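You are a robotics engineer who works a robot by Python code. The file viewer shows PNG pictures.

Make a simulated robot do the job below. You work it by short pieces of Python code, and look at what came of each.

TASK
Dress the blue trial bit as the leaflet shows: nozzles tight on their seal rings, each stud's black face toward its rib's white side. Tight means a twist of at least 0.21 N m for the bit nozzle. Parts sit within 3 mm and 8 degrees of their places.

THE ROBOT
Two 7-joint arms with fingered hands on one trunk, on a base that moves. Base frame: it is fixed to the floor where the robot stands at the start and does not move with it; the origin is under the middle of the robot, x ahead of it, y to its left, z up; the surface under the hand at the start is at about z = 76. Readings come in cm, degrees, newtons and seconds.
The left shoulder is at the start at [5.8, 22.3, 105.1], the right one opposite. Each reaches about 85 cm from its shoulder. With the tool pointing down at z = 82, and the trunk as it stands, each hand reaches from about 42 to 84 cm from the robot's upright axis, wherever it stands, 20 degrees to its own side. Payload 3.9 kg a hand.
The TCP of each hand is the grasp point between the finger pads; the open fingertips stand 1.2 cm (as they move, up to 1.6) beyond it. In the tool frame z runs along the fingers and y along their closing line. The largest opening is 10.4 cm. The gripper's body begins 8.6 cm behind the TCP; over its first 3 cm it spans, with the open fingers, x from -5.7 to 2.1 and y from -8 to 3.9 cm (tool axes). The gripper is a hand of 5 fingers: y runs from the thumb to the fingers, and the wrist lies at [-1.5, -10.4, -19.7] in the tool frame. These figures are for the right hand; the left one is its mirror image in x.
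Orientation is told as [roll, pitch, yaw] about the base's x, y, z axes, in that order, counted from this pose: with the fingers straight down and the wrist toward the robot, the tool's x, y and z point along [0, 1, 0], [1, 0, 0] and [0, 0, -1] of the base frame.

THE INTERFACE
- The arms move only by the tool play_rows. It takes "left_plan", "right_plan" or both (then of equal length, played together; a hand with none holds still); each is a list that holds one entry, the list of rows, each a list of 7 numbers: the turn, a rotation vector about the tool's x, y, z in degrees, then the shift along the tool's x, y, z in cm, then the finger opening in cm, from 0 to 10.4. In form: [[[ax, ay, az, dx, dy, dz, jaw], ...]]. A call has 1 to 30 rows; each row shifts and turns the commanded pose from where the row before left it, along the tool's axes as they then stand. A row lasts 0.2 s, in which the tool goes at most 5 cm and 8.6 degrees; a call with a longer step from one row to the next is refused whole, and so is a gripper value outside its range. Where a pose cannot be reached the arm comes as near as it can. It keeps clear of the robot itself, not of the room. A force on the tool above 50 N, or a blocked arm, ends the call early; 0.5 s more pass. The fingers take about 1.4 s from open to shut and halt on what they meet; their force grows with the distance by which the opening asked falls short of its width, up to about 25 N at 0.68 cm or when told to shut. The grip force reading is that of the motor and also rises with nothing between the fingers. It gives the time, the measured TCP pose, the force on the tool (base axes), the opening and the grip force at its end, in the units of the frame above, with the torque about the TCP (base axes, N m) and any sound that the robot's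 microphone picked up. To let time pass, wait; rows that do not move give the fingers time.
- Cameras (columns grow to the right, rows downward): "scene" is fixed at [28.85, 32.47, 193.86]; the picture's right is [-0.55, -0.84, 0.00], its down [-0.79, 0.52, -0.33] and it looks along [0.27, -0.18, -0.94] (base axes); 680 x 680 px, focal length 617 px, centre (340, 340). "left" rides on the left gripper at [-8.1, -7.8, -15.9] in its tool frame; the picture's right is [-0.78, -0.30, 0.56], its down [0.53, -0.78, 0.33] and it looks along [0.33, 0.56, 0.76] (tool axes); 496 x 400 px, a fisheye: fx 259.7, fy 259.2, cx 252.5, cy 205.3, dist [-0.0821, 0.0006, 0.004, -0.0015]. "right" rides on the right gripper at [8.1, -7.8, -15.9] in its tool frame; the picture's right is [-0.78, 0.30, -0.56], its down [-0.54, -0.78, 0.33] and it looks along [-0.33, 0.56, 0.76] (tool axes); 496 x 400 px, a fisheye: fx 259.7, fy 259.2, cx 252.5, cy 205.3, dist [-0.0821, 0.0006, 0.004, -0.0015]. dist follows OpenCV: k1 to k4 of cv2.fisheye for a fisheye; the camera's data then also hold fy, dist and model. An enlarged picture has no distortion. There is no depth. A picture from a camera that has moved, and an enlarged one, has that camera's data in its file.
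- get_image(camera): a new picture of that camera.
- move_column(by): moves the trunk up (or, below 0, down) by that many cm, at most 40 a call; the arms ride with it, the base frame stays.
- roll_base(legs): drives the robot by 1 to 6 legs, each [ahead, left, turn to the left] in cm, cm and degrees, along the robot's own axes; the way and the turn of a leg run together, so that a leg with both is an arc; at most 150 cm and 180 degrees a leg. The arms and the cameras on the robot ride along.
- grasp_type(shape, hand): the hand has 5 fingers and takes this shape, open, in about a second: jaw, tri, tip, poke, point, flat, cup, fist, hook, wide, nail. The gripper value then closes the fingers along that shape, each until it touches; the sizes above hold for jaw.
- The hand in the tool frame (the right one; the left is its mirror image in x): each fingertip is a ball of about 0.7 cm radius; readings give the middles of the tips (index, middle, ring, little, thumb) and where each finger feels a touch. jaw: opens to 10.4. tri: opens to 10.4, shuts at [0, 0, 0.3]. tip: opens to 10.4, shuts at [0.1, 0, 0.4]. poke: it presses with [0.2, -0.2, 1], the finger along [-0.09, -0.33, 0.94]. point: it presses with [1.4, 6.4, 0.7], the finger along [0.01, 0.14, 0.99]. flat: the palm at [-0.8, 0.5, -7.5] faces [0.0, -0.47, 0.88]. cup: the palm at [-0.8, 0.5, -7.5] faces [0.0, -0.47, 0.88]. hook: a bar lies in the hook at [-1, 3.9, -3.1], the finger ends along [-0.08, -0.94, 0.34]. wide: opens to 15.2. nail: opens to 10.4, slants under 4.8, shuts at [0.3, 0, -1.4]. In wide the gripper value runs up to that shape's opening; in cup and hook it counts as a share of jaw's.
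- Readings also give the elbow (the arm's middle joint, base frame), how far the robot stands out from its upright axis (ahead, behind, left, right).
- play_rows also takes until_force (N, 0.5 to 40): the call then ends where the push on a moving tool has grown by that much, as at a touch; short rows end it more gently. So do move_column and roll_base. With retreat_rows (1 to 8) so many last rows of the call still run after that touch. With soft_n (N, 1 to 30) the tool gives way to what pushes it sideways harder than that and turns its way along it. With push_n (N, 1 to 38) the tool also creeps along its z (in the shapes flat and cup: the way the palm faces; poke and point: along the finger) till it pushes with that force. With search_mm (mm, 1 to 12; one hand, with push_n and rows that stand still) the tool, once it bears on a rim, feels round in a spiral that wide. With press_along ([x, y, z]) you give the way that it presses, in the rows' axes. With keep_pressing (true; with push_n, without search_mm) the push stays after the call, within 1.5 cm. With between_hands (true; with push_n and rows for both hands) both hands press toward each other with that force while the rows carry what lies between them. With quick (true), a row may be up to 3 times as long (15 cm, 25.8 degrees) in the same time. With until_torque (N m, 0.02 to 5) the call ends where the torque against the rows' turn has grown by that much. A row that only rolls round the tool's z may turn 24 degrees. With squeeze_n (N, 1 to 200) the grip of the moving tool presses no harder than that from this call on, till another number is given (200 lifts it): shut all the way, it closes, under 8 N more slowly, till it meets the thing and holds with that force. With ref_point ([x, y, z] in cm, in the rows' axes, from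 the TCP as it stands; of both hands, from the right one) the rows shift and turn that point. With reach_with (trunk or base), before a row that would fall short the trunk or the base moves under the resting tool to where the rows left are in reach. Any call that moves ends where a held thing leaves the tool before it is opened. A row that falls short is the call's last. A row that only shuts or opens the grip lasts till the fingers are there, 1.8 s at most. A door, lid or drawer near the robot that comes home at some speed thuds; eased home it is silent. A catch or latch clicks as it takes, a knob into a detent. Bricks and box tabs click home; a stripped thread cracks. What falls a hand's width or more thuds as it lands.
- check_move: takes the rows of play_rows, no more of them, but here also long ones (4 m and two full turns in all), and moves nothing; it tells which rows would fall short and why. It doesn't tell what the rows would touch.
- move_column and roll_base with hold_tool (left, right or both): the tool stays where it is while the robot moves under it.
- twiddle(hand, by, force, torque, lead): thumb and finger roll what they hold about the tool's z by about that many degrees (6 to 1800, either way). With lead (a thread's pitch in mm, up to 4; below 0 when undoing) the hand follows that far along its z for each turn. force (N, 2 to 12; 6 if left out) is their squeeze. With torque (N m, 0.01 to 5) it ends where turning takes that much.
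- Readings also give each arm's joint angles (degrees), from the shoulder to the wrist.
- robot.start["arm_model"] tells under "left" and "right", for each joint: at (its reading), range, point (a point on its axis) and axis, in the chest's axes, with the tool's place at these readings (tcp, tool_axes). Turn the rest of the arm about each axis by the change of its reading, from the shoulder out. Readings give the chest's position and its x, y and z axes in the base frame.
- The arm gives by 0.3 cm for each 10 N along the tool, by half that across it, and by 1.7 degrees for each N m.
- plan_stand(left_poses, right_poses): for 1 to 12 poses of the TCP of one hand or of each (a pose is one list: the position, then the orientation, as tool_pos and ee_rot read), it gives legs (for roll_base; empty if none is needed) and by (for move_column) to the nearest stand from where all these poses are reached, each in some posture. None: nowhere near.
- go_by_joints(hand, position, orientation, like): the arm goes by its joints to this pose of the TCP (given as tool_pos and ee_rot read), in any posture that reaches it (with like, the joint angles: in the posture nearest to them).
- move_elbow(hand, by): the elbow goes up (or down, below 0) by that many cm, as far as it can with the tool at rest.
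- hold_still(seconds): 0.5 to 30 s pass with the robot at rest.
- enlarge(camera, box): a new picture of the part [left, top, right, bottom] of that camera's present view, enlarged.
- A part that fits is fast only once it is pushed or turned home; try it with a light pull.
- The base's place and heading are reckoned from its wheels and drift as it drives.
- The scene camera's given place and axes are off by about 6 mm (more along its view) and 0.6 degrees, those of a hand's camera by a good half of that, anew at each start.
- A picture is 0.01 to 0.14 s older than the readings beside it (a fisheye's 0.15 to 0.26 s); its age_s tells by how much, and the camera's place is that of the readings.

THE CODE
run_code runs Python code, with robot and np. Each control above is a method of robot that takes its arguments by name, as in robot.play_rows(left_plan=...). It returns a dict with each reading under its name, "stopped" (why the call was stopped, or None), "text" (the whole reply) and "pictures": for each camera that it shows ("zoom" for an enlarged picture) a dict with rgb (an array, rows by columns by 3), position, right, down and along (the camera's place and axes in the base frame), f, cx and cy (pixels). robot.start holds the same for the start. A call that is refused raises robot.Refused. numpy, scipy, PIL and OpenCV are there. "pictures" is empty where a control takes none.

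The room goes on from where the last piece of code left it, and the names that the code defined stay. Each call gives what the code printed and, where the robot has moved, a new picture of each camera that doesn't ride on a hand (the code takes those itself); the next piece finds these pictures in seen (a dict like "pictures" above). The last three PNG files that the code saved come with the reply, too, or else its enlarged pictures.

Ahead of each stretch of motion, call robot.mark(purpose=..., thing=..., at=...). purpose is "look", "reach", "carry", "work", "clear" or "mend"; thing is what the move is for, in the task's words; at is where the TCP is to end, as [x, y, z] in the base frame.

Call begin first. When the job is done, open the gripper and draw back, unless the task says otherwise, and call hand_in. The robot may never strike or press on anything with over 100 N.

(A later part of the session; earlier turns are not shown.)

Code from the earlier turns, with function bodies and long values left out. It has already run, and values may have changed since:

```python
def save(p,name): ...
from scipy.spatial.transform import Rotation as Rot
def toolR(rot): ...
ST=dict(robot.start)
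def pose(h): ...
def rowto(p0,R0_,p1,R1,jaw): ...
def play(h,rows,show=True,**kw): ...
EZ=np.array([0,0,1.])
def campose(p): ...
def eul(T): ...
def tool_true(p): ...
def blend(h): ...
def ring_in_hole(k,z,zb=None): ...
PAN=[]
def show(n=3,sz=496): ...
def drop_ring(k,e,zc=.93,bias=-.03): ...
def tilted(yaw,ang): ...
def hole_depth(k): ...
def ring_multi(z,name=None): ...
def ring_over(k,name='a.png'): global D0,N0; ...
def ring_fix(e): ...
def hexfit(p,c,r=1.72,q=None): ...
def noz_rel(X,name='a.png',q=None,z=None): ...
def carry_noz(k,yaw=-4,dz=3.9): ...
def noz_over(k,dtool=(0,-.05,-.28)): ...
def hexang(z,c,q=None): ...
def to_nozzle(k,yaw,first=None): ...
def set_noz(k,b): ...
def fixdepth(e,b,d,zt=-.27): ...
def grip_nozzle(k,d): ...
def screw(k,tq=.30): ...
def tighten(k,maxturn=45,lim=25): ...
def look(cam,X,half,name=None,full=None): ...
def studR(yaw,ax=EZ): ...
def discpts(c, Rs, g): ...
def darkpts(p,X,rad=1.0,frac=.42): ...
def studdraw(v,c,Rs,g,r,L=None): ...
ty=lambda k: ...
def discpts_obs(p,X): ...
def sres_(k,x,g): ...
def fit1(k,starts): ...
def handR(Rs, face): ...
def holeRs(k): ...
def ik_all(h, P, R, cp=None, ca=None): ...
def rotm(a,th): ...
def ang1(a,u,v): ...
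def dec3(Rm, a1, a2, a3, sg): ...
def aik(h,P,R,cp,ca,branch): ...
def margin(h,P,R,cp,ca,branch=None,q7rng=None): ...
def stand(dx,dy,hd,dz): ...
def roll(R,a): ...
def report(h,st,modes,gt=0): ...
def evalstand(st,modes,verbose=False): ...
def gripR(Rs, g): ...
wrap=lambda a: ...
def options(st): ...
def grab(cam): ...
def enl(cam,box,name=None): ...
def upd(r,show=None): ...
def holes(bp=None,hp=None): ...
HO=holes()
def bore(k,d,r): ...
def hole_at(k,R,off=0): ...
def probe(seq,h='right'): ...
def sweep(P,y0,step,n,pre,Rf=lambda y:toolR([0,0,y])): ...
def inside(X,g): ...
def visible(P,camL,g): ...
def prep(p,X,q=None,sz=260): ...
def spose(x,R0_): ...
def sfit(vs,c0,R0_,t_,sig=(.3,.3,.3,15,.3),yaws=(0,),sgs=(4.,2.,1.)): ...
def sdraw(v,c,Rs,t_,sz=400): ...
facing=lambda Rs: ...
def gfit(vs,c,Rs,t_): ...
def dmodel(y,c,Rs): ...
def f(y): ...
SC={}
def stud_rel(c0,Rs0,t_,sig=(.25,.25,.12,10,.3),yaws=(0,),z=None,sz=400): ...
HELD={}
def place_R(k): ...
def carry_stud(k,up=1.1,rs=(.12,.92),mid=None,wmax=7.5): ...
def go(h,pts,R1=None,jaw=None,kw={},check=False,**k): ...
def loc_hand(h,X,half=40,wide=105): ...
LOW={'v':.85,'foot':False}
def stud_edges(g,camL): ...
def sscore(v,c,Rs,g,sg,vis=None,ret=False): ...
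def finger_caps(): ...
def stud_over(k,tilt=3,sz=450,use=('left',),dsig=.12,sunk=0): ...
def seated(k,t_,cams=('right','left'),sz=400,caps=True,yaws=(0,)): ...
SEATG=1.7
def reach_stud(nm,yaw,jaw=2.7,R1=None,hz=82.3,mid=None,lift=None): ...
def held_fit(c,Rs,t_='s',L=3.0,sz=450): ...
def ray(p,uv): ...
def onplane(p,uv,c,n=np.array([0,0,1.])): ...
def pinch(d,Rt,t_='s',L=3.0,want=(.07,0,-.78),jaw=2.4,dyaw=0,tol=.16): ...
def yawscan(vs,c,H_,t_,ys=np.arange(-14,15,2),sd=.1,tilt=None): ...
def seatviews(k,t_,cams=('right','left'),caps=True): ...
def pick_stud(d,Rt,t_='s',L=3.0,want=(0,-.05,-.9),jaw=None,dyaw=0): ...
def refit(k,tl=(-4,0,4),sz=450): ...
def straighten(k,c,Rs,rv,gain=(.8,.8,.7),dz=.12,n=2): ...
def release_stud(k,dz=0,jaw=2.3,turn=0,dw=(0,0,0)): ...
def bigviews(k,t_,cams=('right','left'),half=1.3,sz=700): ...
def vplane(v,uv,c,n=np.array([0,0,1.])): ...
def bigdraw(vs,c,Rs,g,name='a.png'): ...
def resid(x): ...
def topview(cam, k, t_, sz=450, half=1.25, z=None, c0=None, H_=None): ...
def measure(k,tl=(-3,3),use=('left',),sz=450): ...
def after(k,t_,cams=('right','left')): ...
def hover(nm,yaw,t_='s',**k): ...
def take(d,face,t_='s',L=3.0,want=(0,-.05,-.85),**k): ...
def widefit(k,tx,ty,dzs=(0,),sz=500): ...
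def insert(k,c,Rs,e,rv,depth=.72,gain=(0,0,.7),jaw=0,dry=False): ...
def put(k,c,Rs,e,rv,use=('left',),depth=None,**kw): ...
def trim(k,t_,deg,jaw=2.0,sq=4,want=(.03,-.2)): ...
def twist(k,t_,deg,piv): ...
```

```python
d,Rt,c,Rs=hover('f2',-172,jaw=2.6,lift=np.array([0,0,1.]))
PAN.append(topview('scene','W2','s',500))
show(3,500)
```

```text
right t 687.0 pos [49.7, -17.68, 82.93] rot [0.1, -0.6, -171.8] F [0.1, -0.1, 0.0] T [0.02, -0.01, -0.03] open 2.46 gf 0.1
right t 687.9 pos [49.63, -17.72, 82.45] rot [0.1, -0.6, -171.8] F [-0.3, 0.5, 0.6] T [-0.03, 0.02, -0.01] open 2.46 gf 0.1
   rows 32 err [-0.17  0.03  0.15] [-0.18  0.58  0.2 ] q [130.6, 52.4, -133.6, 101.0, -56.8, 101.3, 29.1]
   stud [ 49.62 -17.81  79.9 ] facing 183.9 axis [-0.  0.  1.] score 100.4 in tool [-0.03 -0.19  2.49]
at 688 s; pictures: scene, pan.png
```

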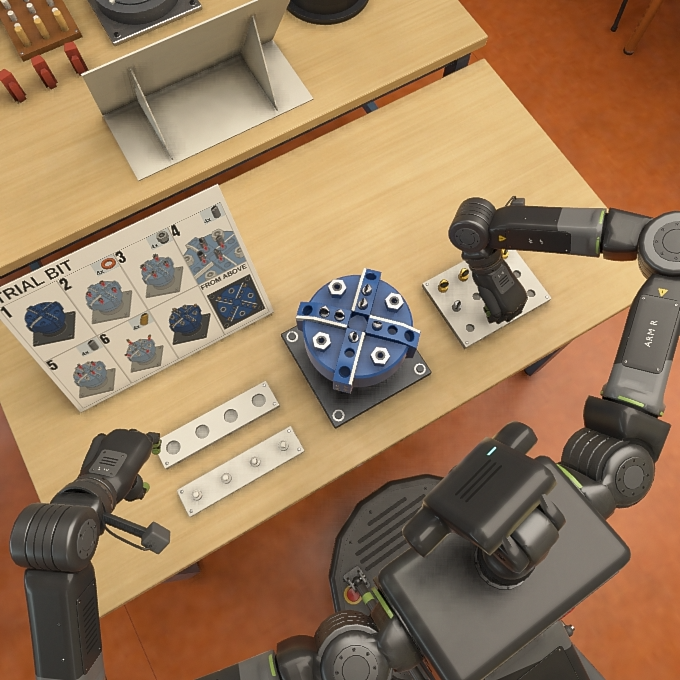

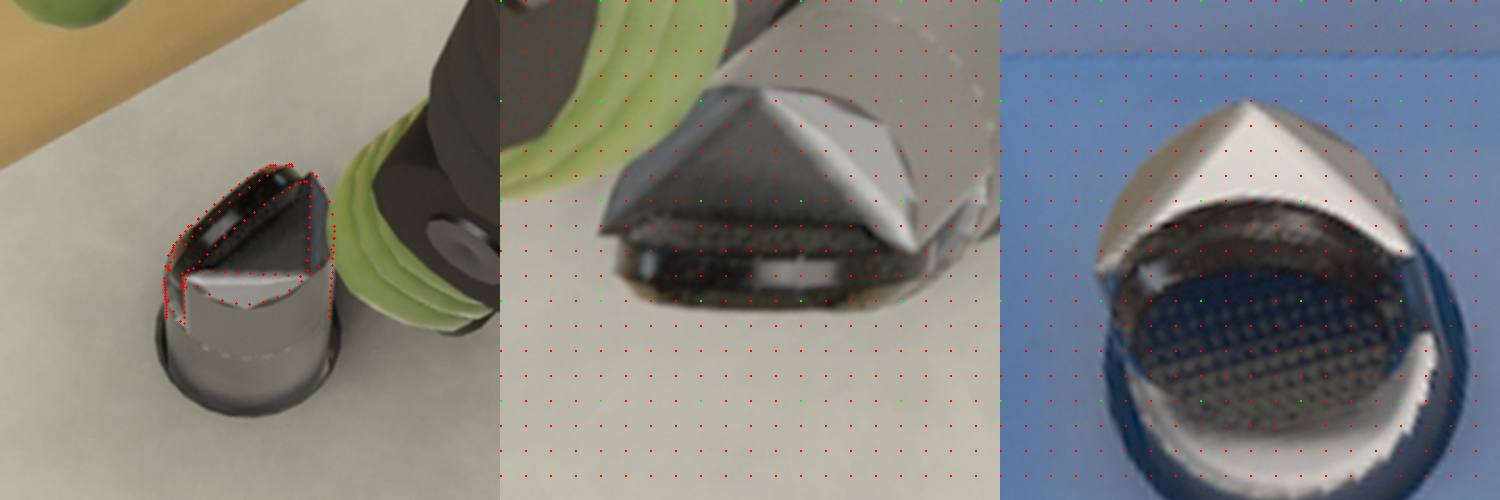

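```python
if take(d,185.5,want=(0,-.05,-.88),dyaw=-2.5):
    print(eul(place_R('S2')))
    carry_stud('S2',up=.8)
    c,Rs,e,rv=measure('S2')
else:
    P,T=pose('right'); PAN.append(look('right',P,40)['rgb']); show(1)
```

```text
right t 689.8 pos [49.75, -17.67, 79.09] rot [0.0, -0.2, -174.4] F [0.1, 0.2, -0.9] T [0.0, 0.01, 0.0] open 2.47 gf 0.0
   rows 5 err [0.02 0.06 0.04] [ 0.17 -0.32 -0.07] q [126.0, 53.3, -131.8, 100.6, -58.9, 98.4, 31.2]
   stud [ 49.75 -17.73  79.93] facing 185.1 axis [-0.01  0.    1.  ] score 111.7 in tool [ 0.04 -0.13 -0.88]
right t 690.9 pos [49.74, -17.66, 79.06] rot [0.0, -0.2, -174.3] F [-0.3, 0.2, 0.1] T [-0.02, -0.04, -0.03] open 1.21 gf 5.0
    right_mean force: [0.18, -0.08, 0.11] | right_touch: [[0.14, 0.9, 0.45], -, -, -, [0.12, -0.71, 0.33]]
[ 0.04 -0.03 -0.88] [-0.01, 1.41, 0.38] [0.04, -1.32, 0.25]
hold ok True [[0.14, 0.9, 0.45], None, None, None, [0.12, -0.71, 0.33]]
[   0.     -0.2  -138.57]
right t 695.5 pos [54.71, 13.65, 97.88] rot [-0.2, -0.4, -139.1] F [-0.2, 0.0, -0.3] T [0.03, 0.0, 0.0] open 1.08 gf 5.6
    right_touch: [[0.12, 0.86, 0.5], -, -, -, [0.09, -0.62, 0.45]]
   rows 21 err [ 0.07 -0.06  0.  ] [ 0.02  0.28 -0.53] q [140.5, -3.7, -124.0, 70.1, -29.9, 113.2, 14.9]
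   loc [-0.04  0.27 -0.    0.12  0.06  0.01] n [72, 12] 109 res 0.32
   TCP [54.56 13.74 97.75] [  -0.02   -0.33 -138.89] stud in tool [ 0.15  0.08 -0.85] scores [272. 215. 273. 236. 243.] 
   foot in hole axes [-0.15  0.09  0.65] top [-0.01  0.11  3.65] rot [-0.51  2.72  0.37]
at 696 s; pictures: scene, pan.png
```

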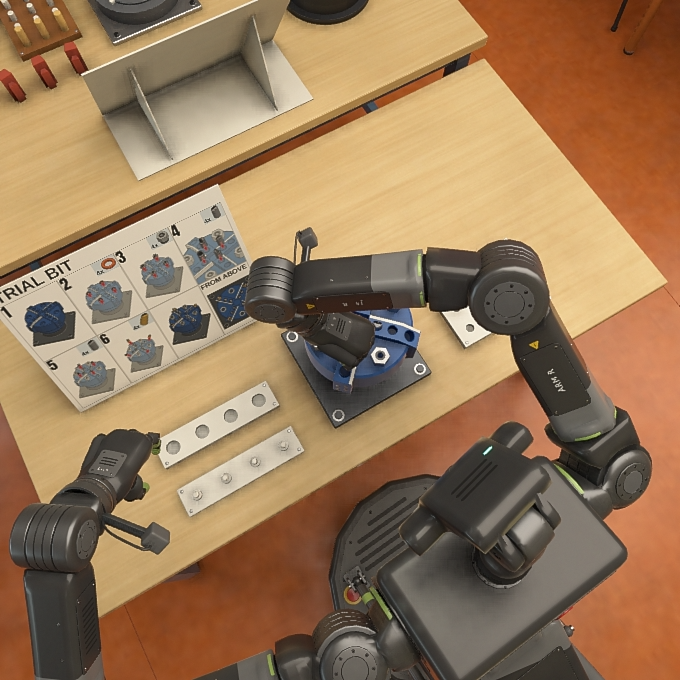

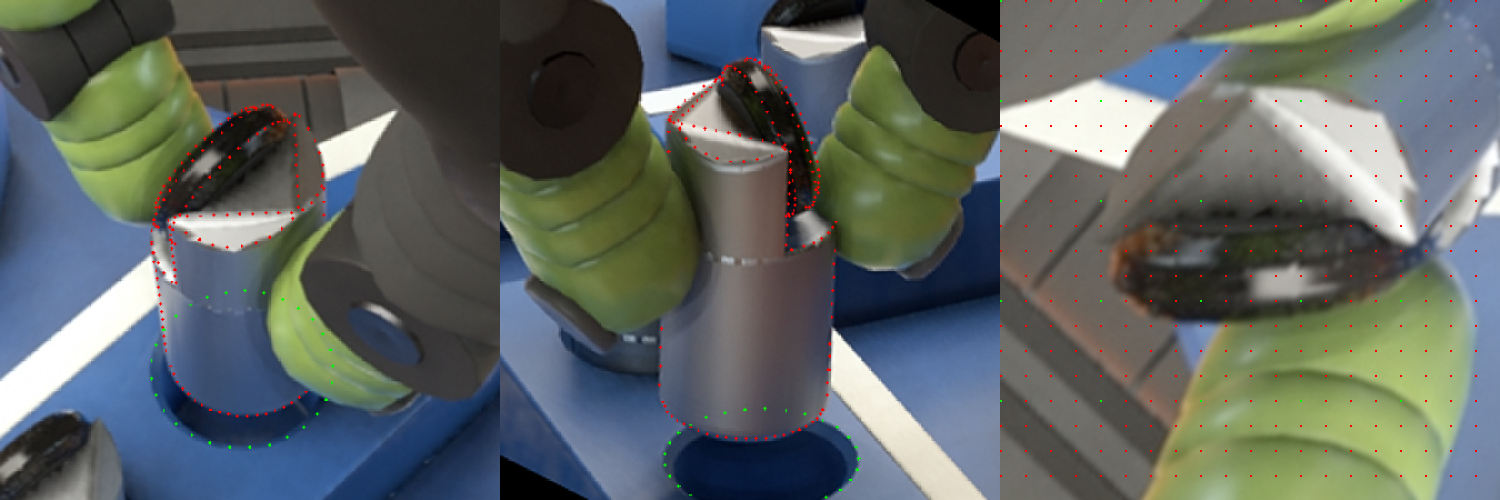

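```python
c,Rs,e,rv=put('S2',c,Rs,e,rv,gain=(.4,.6,.6))
```

```text
right t 697.4 pos [54.8, 13.77, 96.45] rot [0.2, -2.0, -139.0] F [0.5, 0.0, -1.2] T [-0.02, -0.01, 0.01] open 1.13 gf 5.2
    right_touch: [[0.11, 0.89, 0.42], -, -, -, [0.05, -0.71, 0.33]]
depth asked 0.7276741405000751
   loc [0.02 0.13 0.   0.09 0.01 0.07] n [69, 13] 115 res 0.28
   TCP [54.42 13.81 96.39] [   0.33   -1.92 -138.93] stud in tool [ 0.08  0.07 -0.83] scores [200. 202. 201. 206. 203.] 
   foot in hole axes [-0.01  0.05 -0.73] top [ 0.01 -0.11  2.26] rot [3.06 0.4  0.46]
at 697 s; pictures: scene, pan.png
```

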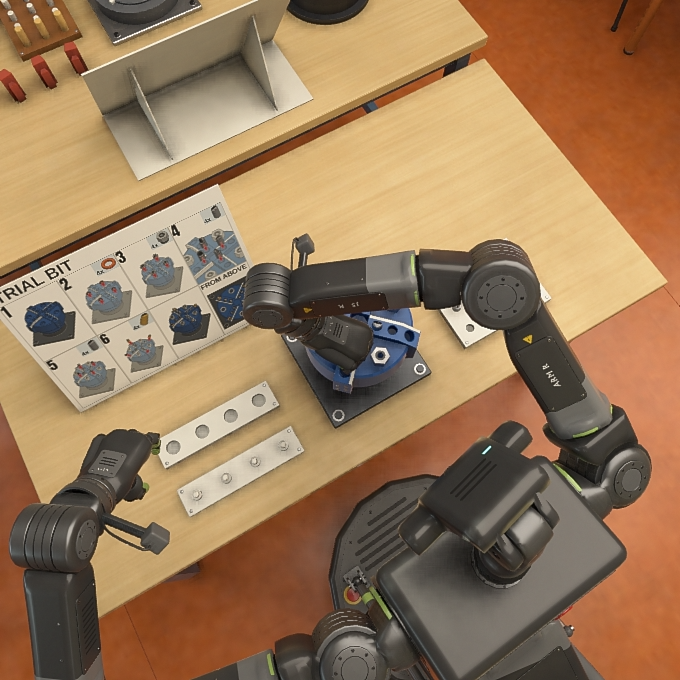

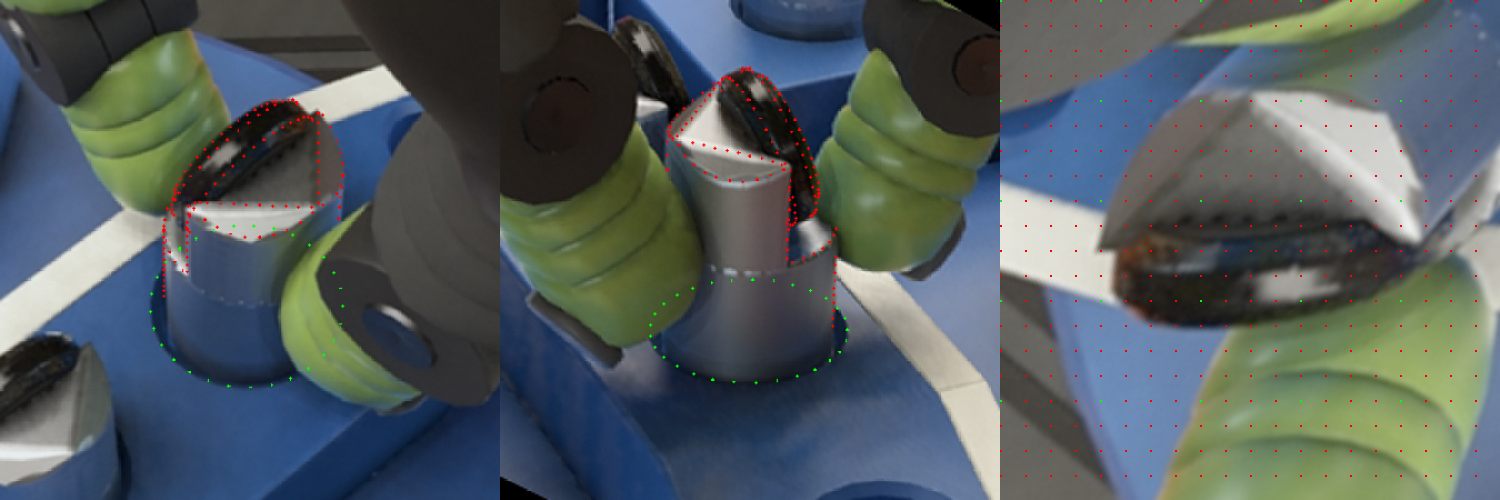

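```python
release_stud('S2',jaw=2.2)
after('S2','s')
```

```text
right t 700.0 pos [54.65, 13.65, 96.45] rot [0.2, -2.0, -139.0] F [0.3, 0.5, -0.5] T [-0.02, 0.03, -0.05] open 1.95 gf 0.0
    right_mean force: [0.23, 0.03, -0.11]
   loc [-0.01  0.09 -0.    0.11  0.    0.13] n [68, 15] 88 res 0.31
    S2 top in hole axes [ 0.01 -0.01  1.45] rot [-0.4   1.39  2.79] [99, 108]
   loc [ 0.01  0.12 -0.    0.12 -0.    0.12] n [70, 10] 78 res 0.31
at 700 s; pictures: scene, pan.png
```

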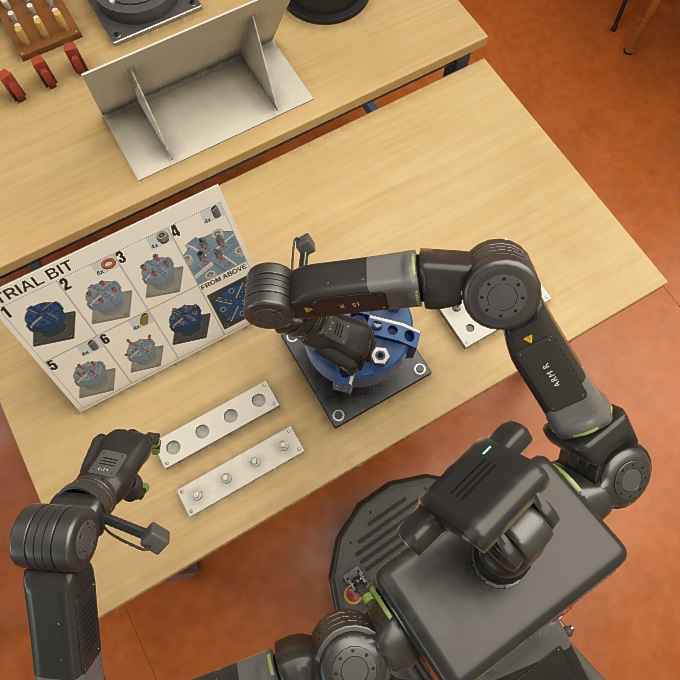

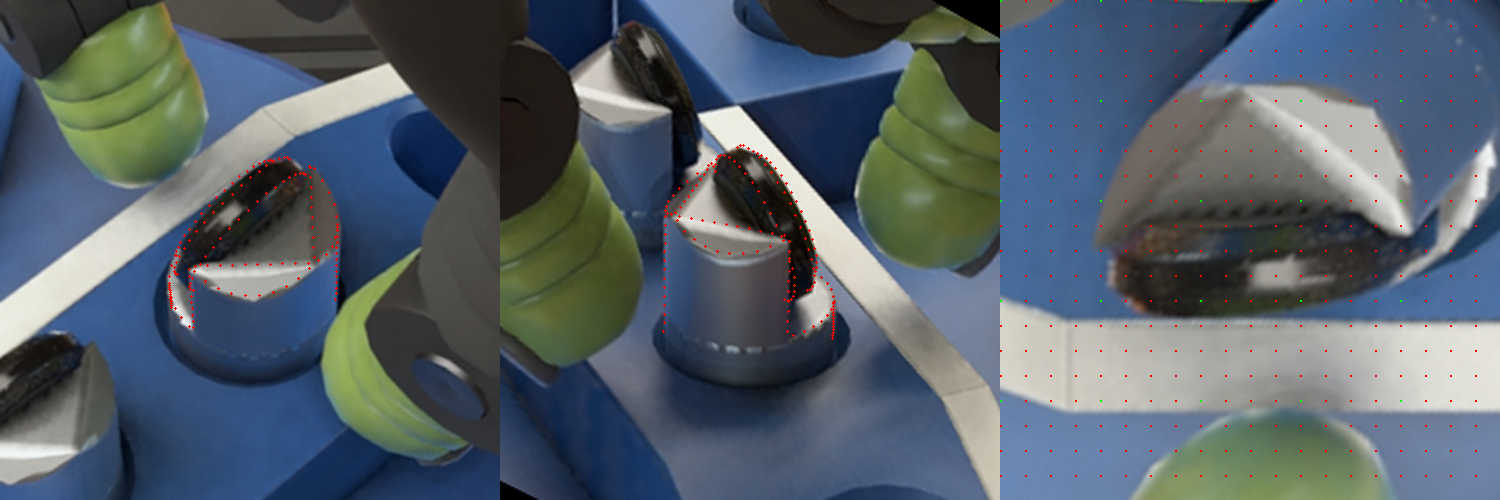

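```python
d,Rt,c,Rs=hover('m1',-158.5,jaw=2.6,lift=np.array([0,0,1.]))
PAN.append(topview('scene','S2','s',500))
show(3,500)
```

```text
right t 704.2 pos [55.13, -13.23, 82.34] rot [-0.1, 0.0, -158.5] F [-0.1, 0.0, -0.4] T [-0.01, -0.01, 0.0] open 2.28 gf 0.1
   rows 19 err [ 0.02 -0.16  0.04] [0.09 0.04 0.  ] q [129.1, 38.5, -132.7, 93.0, -55.7, 100.9, 18.6]
   stud [ 54.97 -12.94  79.84] facing 197.9 axis [-0.  0.  1.] score 91.2 in tool [-0.25 -0.1   2.51]
at 704 s; pictures: scene, pan.png
```

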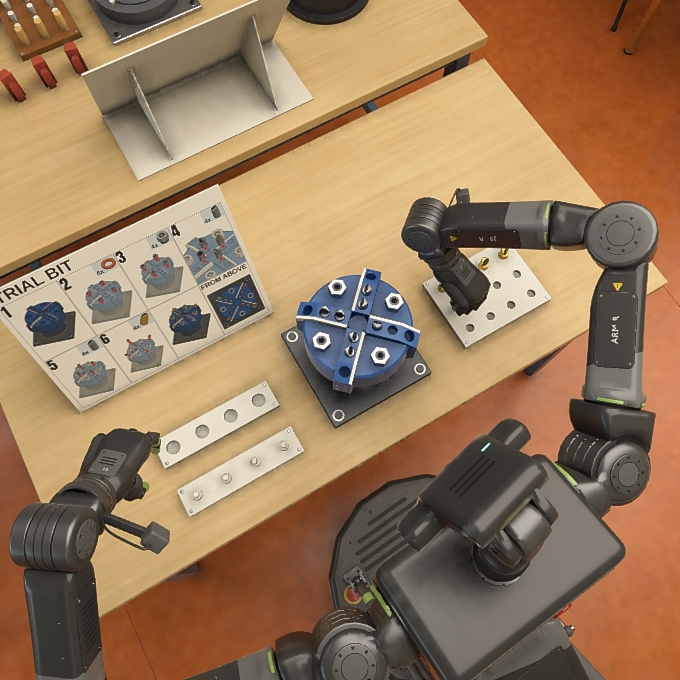

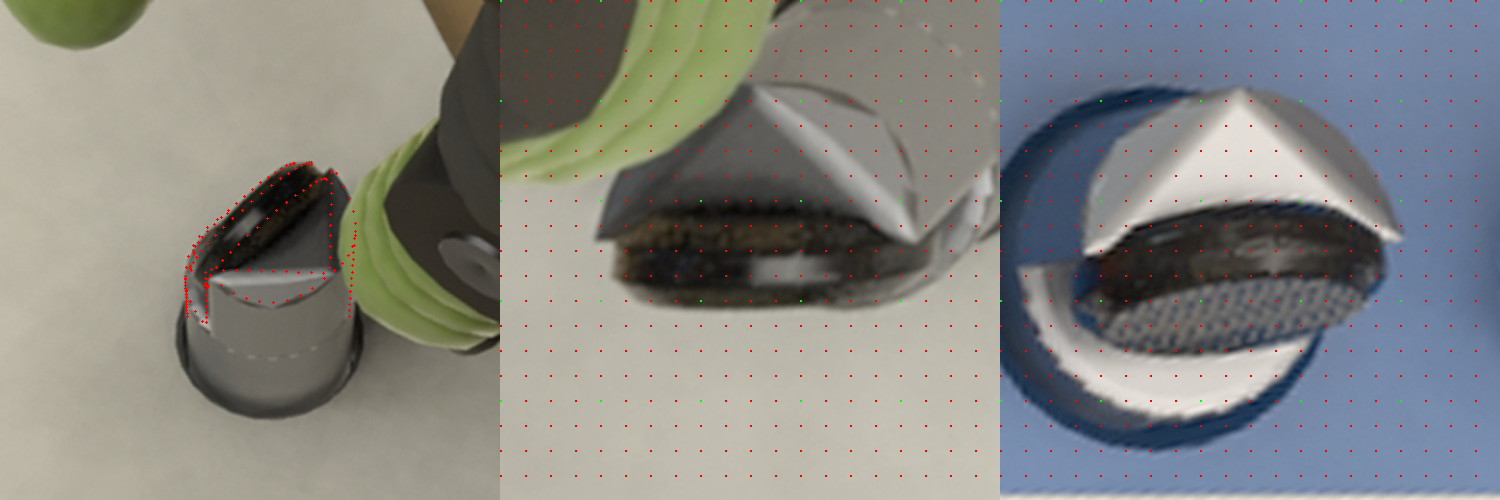

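```python
if take(d,200.9,want=(0,-.05,-.88)):
    print(eul(place_R('E2')))
    carry_stud('E2',up=.8)
    c,Rs,e,rv=measure('E2')
else:
    P,T=pose('right'); PAN.append(look('right',P,40)['rgb']); show(1)
```

```text
right t 706.0 pos [55.04, -13.14, 78.99] rot [-0.1, 0.0, -158.6] F [0.2, -0.3, -0.4] T [0.01, 0.01, 0.0] open 2.23 gf 0.0
   rows 5 err [-0.05 -0.2   0.03] [-0.06  0.01 -0.06] q [125.0, 37.8, -133.0, 92.5, -57.6, 97.4, 19.0]
   stud [ 55.08 -13.14  79.75] facing 200.0 axis [-0.  0.  1.] score 105.8 in tool [ 0.15 -0.1  -0.87]
right t 707.3 pos [55.01, -13.13, 79.02] rot [-0.1, -0.1, -158.6] F [-0.5, -0.5, -0.6] T [-0.01, 0.02, 0.03] open 0.77 gf 4.8
    right_mean force: [-0.64, 0.02, 0.28] | right_touch: [[0.08, 0.81, 0.5], -, -, -, [0.03, -0.78, 0.27]]
[ 0.15 -0.03 -0.87] [0.13, 1.17, 0.5] [0.0, -1.36, 0.26]
hold ok True [[0.08, 0.81, 0.5], None, None, None, [0.03, -0.78, 0.27]]
[ -0.1   -0.1  -48.27]
right t 713.2 pos [53.96, 5.55, 97.76] rot [-0.3, -0.1, -48.1] F [0.6, 0.6, -0.8] T [0.0, 0.05, -0.03] open 0.74 gf 5.1
    right_touch: [[0.13, 0.7, 0.52], -, -, -, [0.12, -0.88, 0.3]]
   rows 27 err [ 0.05  0.3  -0.12] [-0.13  0.15  0.17] q [148.6, 21.8, -111.0, 116.9, -78.3, 97.0, -48.9]
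   loc [ 0.08  0.11 -0.54  0.08  0.03 -0.04] n [73, 13] 117 res 0.31
   TCP [53.83  5.39 97.67] [  0.18  -0.21 -48.47] stud in tool [ 0.24 -0.22 -0.93] scores [222. 222. 173. 206. 177.] 
   foot in hole axes [-0.24  0.22  0.64] top [-0.26  0.27  3.64] rot [-0.97 -0.39  2.49]
at 713 s; pictures: scene, pan.png
```

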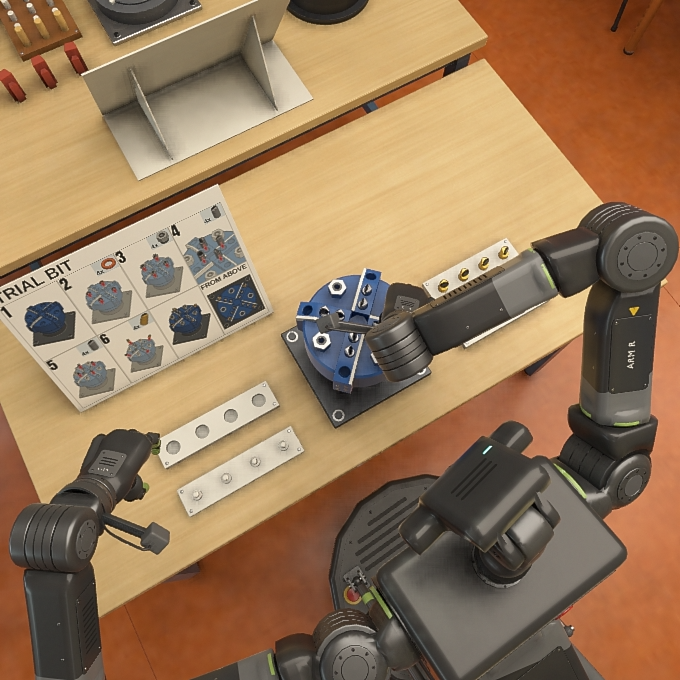

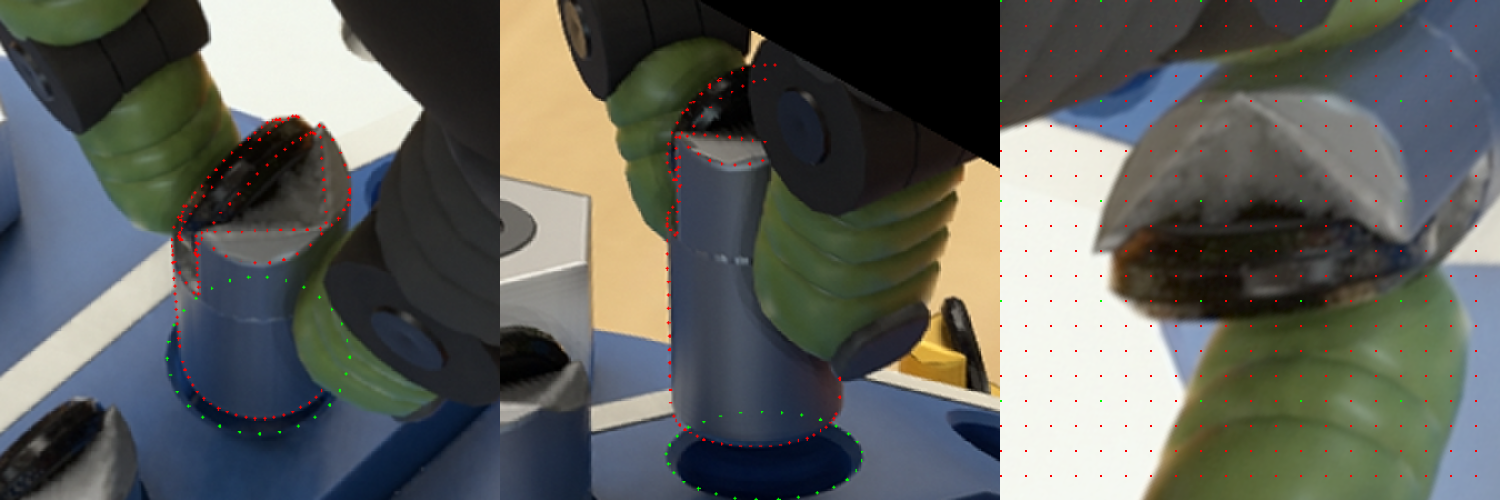

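```python
P,T=pose('right'); HELD.update(d=T.T@(c-P),R=T.T@Rs)
c_,Rs_,e_,rv_=measure('E2')
if np.abs(e_-e).max()<.2:
    c,Rs,e,rv=put('E2',c_,Rs_,e_,rv_,gain=(.4,.6,.8))
```

```text
loc [ 0.1   0.04 -0.52  0.06  0.02 -0.06] n [73, 14] 119 res 0.38
   TCP [53.83  5.39 97.69] [  0.11  -0.22 -48.49] stud in tool [ 0.25 -0.23 -0.95] scores [217. 218. 215. 218. 191.] 
   foot in hole axes [-0.26  0.24  0.68] top [-0.28  0.28  3.68] rot [-0.74 -0.39  1.81]
right t 714.9 pos [53.87, 5.05, 96.63] rot [0.4, -0.1, -49.9] F [-0.2, 0.2, -0.7] T [-0.04, -0.01, -0.01] open 0.89 gf 4.4
    right_touch: [[0.12, 0.67, 0.5], -, -, -, [0.15, -0.92, 0.2]]
depth asked 0.6323825527274822
   loc [ 0.08  0.15 -0.02  0.03  0.01  0.04] n [71, 13] 99 res 0.34
   TCP [53.79  5.05 96.6 ] [  0.5    0.12 -49.86] stud in tool [ 0.27 -0.13 -0.89] scores [146. 154. 153. 148. 149.] 
   foot in hole axes [ 0.06 -0.01 -0.47] top [0.06 0.04 2.53] rot [-0.97 -0.16 -1.64]
at 715 s; pictures: scene, pan.png
```

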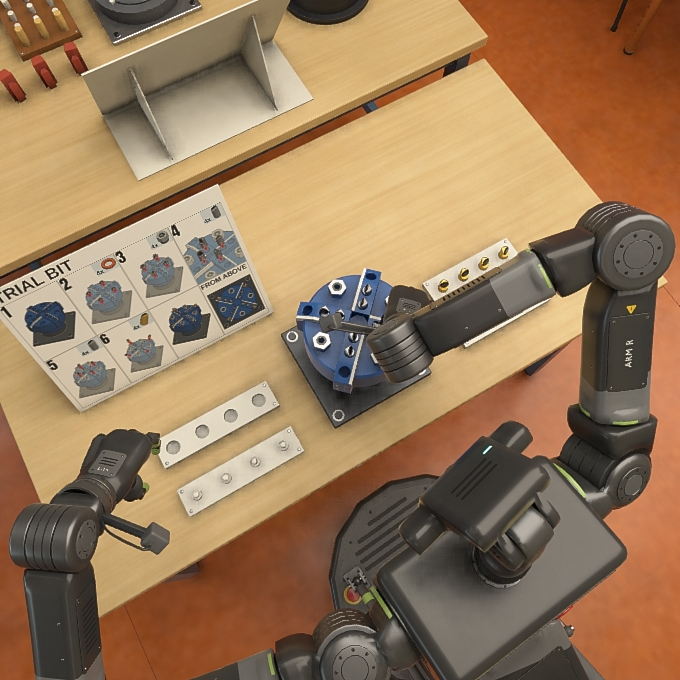

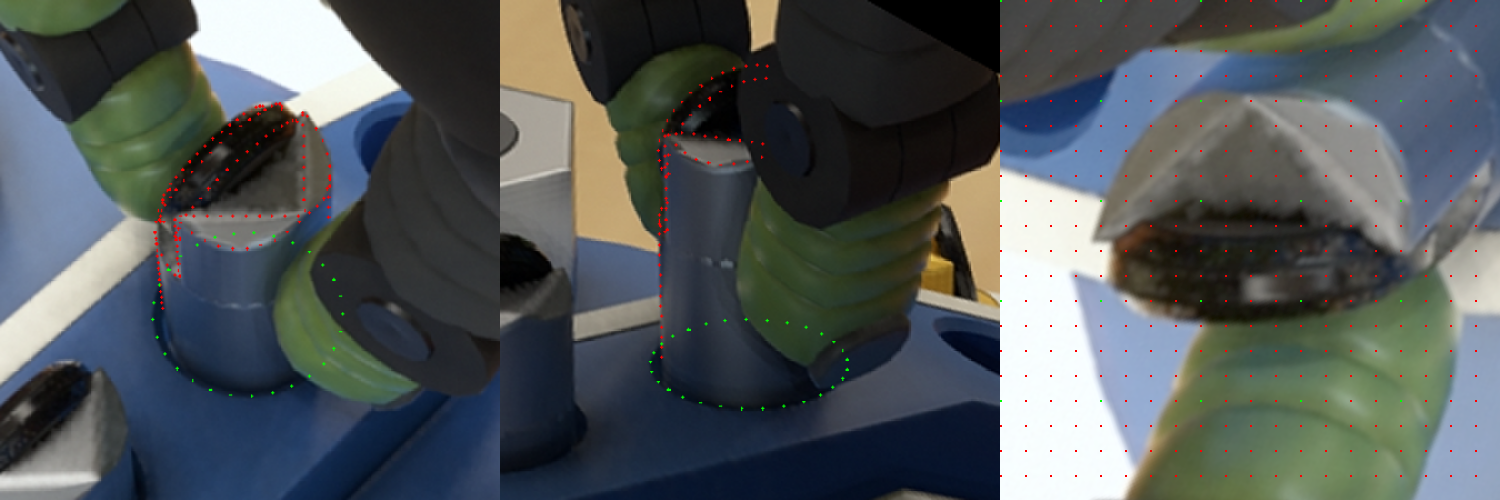

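```python
release_stud('E2',.22,turn=1.5,jaw=2.2)
after('E2','s')
```

```text
right t 716.8 pos [54.1, 5.15, 96.23] rot [0.3, 0.0, -48.4] F [0.6, 0.0, -0.2] T [0.01, -0.01, 0.03] open 2.32 gf 0.0
    right_mean force: [-0.05, -0.07, -0.11]
   loc [ 0.04  0.17 -0.05  0.05 -0.07  0.05] n [67, 17] 59 res 0.36
    E2 top in hole axes [0.02 0.02 1.43] rot [-0.09  1.55  3.88] [92, 59]
   loc [ 0.04  0.19 -0.05  0.05 -0.07  0.07] n [67, 9] 69 res 0.35
at 717 s; pictures: scene, pan.png
```

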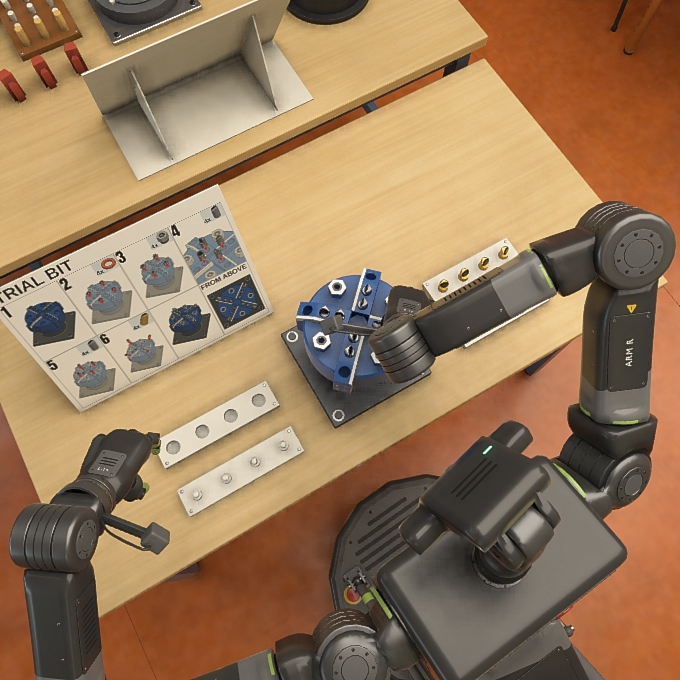

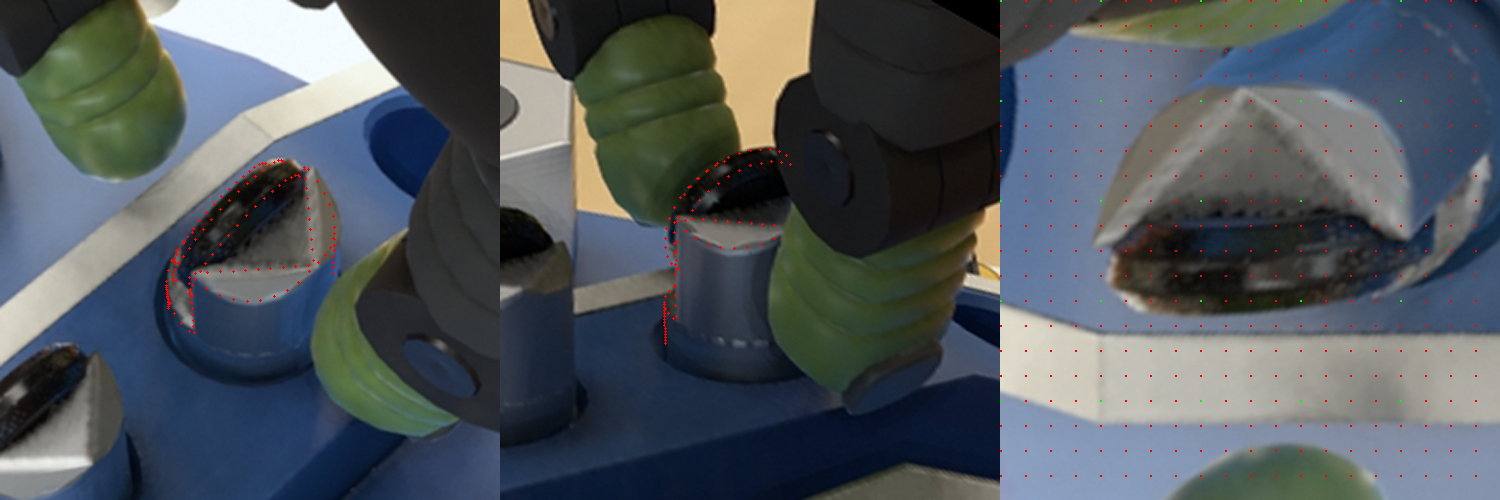

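```python
ims=[topview('scene',None,'g',400,half=1.4,c0=np.r_[SC[nm][0][:2],79.94],H_=studR(SC[nm][1])) for nm in ('g1','g2','g3','g4')]
save(np.hstack(ims),'a.png')
def leanR(yaw,lam): return roll(toolR([0,0,yaw]),-lam)
def pathprobe(P1,yaw,lam,ax=EZ,via=None):
    P,T=pose('right'); y0=eul(T)[2]; seq=[(P+[0,0,5],T)]; P0=P+[0,0,7]
    for u in np.linspace(0,1,7)[1:]: seq.append((P0*(1-u)+(P1+ax*7)*u+[0,0,4*np.sin(np.pi*u)],leanR(y0+(yaw-y0)*u,lam*u)))
    seq+=[(P1+ax*3,leanR(yaw,lam)),(P1,leanR(yaw,lam))]
    o=probe(seq); return '.' if o is None else str(o[0])
for k,yaws in (('W3',(-49,-40)),('S3',(41,-139)),('E3',(-49,)),('N3',(41,33,-139,-131,-124))):
    for y in yaws: print(k,y,' '.join('%d:%s'%(l,pathprobe(HO[k][0]+HO[k][1]*1.4,y,l,HO[k][1])) for l in (-25,-18,-12,-6,0,6,12,18,25)))
for nm,yaws in (('g1',(-25,-205)),('g2',(-4,6,-184)),('g3',(6,16,-174)),('g4',(20,-160))):
    for y in yaws: print(nm,y,' '.join('%d:%s'%(l,pathprobe(np.r_[SC[nm][0][:2],79.7],y,l)) for l in (-25,-18,-12,-6,0,6,12,18,25)))
```

```text
W3 -49 -25:. -18:. -12:. -6:. 0:. 6:. 12:. 18:. 25:6
W3 -40 -25:. -18:. -12:. -6:. 0:. 6:. 12:. 18:. 25:6
S3 41 -25:. -18:. -12:. -6:. 0:. 6:. 12:. 18:. 25:.
S3 -139 -25:6 -18:6 -12:. -6:. 0:. 6:. 12:5 18:5 25:4
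E3 -49 -25:. -18:. -12:. -6:. 0:. 6:. 12:. 18:. 25:.
N3 41 -25:. -18:. -12:. -6:. 0:. 6:. 12:. 18:. 25:.
N3 33 -25:. -18:. -12:. -6:. 0:. 6:. 12:. 18:. 25:.
N3 -139 -25:. -18:. -12:6 -6:6 0:5 6:5 12:5 18:4 25:4
N3 -131 -25:. -18:. -12:. -6:. 0:6 6:5 12:5 18:4 25:4
N3 -124 -25:. -18:. -12:. -6:. 0:6 6:6 12:5 18:5 25:4
g1 -25 -25:. -18:. -12:. -6:. 0:. 6:. 12:. 18:. 25:.
g1 -205 -25:. -18:. -12:. -6:. 0:. 6:. 12:. 18:. 25:.
g2 -4 -25:. -18:. -12:. -6:. 0:. 6:. 12:. 18:. 25:.
g2 6 -25:. -18:. -12:. -6:. 0:. 6:. 12:. 18:. 25:.
g2 -184 -25:. -18:. -12:. -6:. 0:. 6:. 12:. 18:. 25:.
g3 6 -25:7 -18:. -12:. -6:. 0:. 6:. 12:. 18:. 25:.
g3 16 -25:6 -18:6 -12:6 -6:. 0:. 6:. 12:. 18:. 25:.
g3 -174 -25:. -18:. -12:. -6:. 0:. 6:. 12:. 18:. 25:.
g4 20 -25:6 -18:6 -12:6 -6:6 0:6 6:6 12:6 18:6 25:.
g4 -160 -25:. -18:. -12:. -6:. 0:. 6:. 12:. 18:. 25:5
at 717 s; pictures: scene, a.png
```

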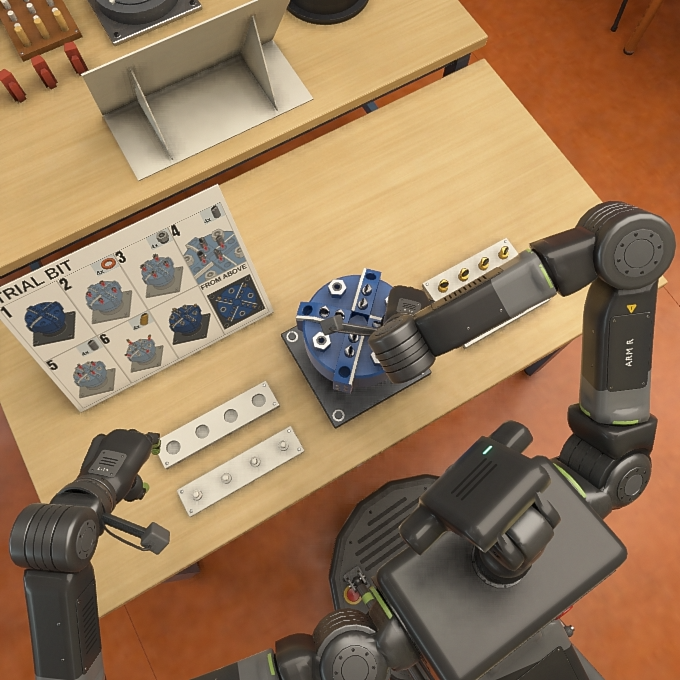

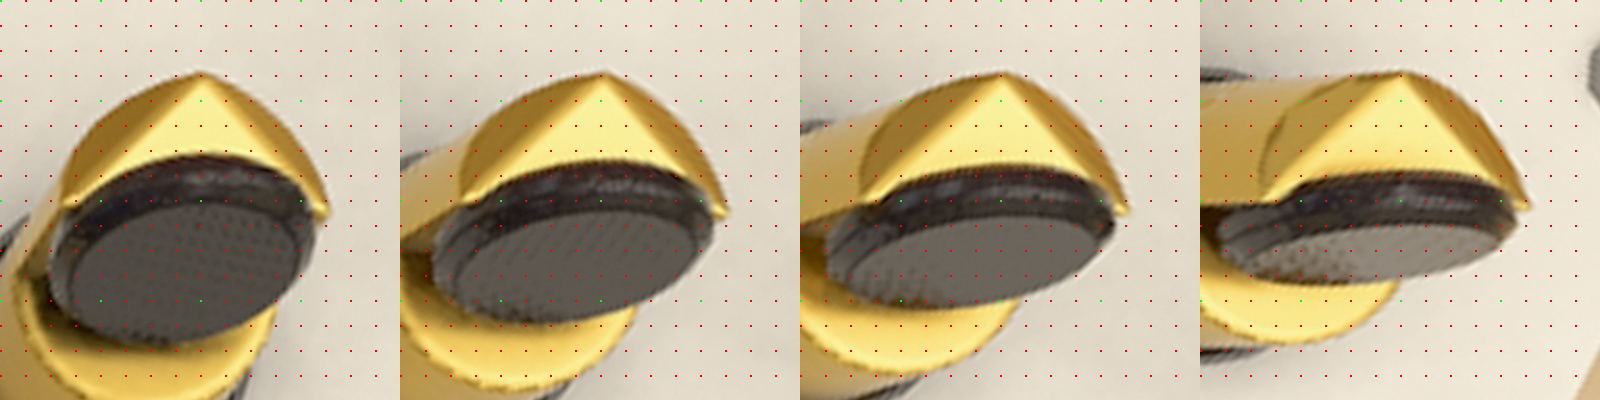

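```python
for nm,f in (('g1',155.7),('g2',176.2),('g3',186.3),('g4',201.5)): SC[nm]=(SC[nm][0],f)
d,Rt,c,Rs=hover('g1',-24.3,'g',R1=leanR(-24.3,-12),jaw=2.7,hz=82.7,lift=np.array([0,0,1.]))
PAN.append(topview('scene','E2','s',500))
show(3,500)
```

```text
right t 721.1 pos [60.01, -13.37, 82.9] rot [11.6, 0.0, -24.1] F [-0.6, -0.3, 0.4] T [-0.01, -0.01, -0.02] open 2.71 gf 0.0
   rows 16 err [-0.12  0.04  0.2 ] [-0.36  0.16  0.2 ] q [134.6, 70.9, -129.3, 127.7, -124.4, 63.0, -86.0]
   stud [ 59.91 -13.25  80.01] facing 154.6 axis [ 0. -0.  1.] score 144.8 in tool [-0.53 -0.01  2.9 ]
at 721 s; pictures: scene, pan.png
```

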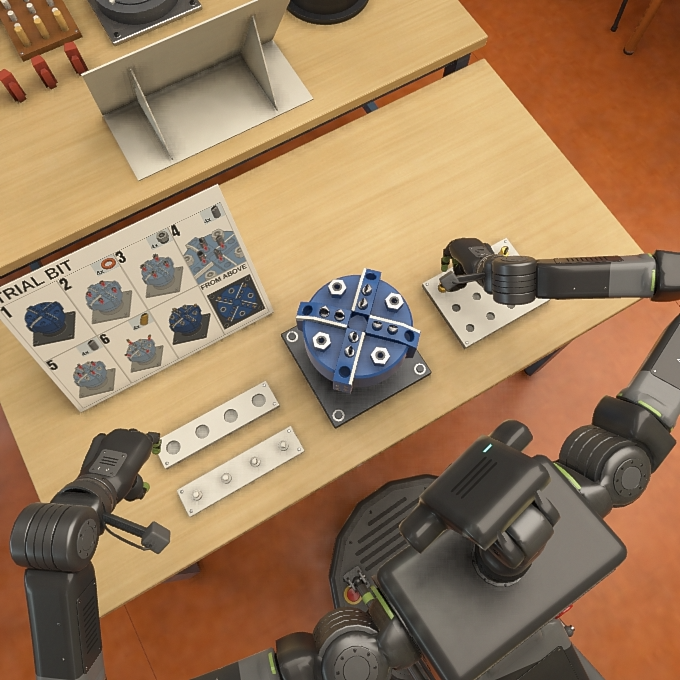

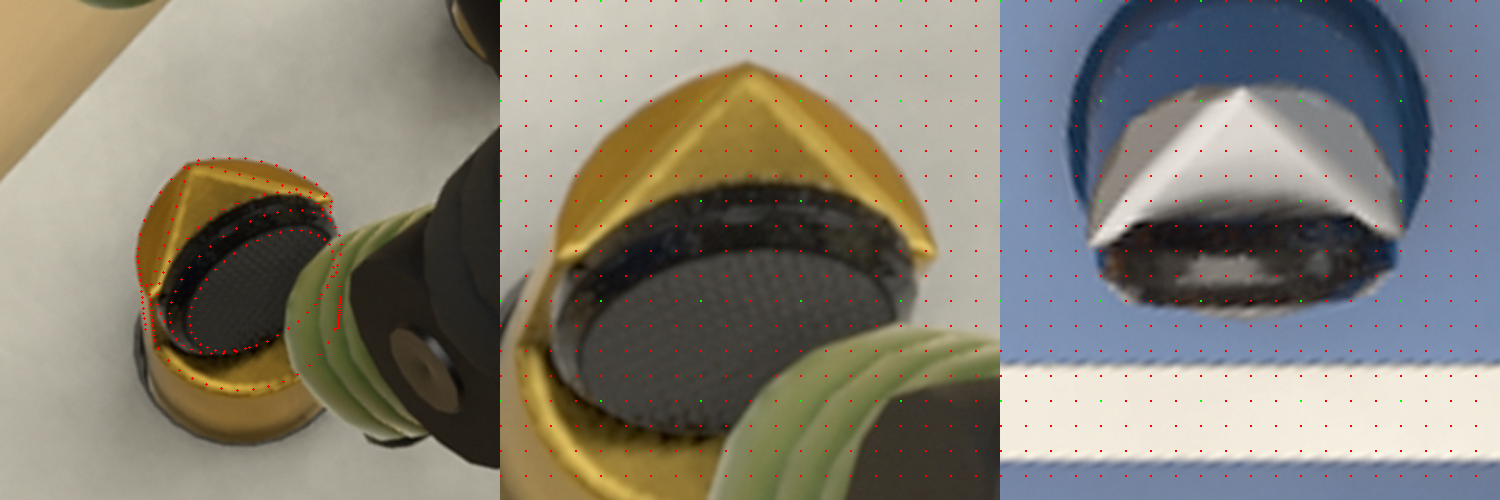

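```python
def down_head(d,face,qz=-.47,jaw=2.3,dyaw=0):
    P,T=pose('right'); c=P+T@d; Rs=studR(face); T1=Rot.from_euler('z',dyaw,degrees=True).as_matrix()@T
    X=c+Rs@np.array([-.23,0,qz])-T1@np.array([.03,0,.42]); want=T1.T@(c-X)
    robot.mark(purpose='reach',thing='stud',at=list(X))
    go('right',[X+[0,0,2.0],X+[0,0,1.0],X],T1,jaw=jaw,vmax=1.1,rs=(0,.5),js=(0,.5),kw=dict(until_force=5))
    P,T=campose(grab('right')); LOW.update(v=.9,foot=False)
    F=blend('right'); c0=P+T@want; z=look('right',c0-[0,0,.5],40,None,F); v=prep(z,c0-[0,0,.5]); v['caps']=finger_caps()
    c,R_,sc=sfit([v],c0,Rs,'g',sig=(.2,.2,.12,4,.3)); P,T=tool_true(z); sdraw(v,c,R_,'g',500); d2=T.T@(c-P)
    print('   want',want,'in tool',d2,'facing',facing(R_),sc); return want,d2
want,d2=down_head(d,156)
show(1,500)
```

```text
right t 722.8 pos [60.26, -13.65, 79.85] rot [11.6, 0.1, -24.2] F [-0.1, 0.0, 1.1] T [0.0, 0.03, 0.01] open 2.24 gf 0.1
   rows 4 err [ 0.04 -0.19 -0.06] [ 0.04  0.1  -0.12] q [129.6, 70.2, -130.3, 126.8, -130.2, 60.2, -82.5]
   want [ 0.12 -0.23 -0.04] in tool [ 0.07 -0.33 -0.08] facing 153.31553630326167 148.5
at 723 s; pictures: scene, pan.png
```

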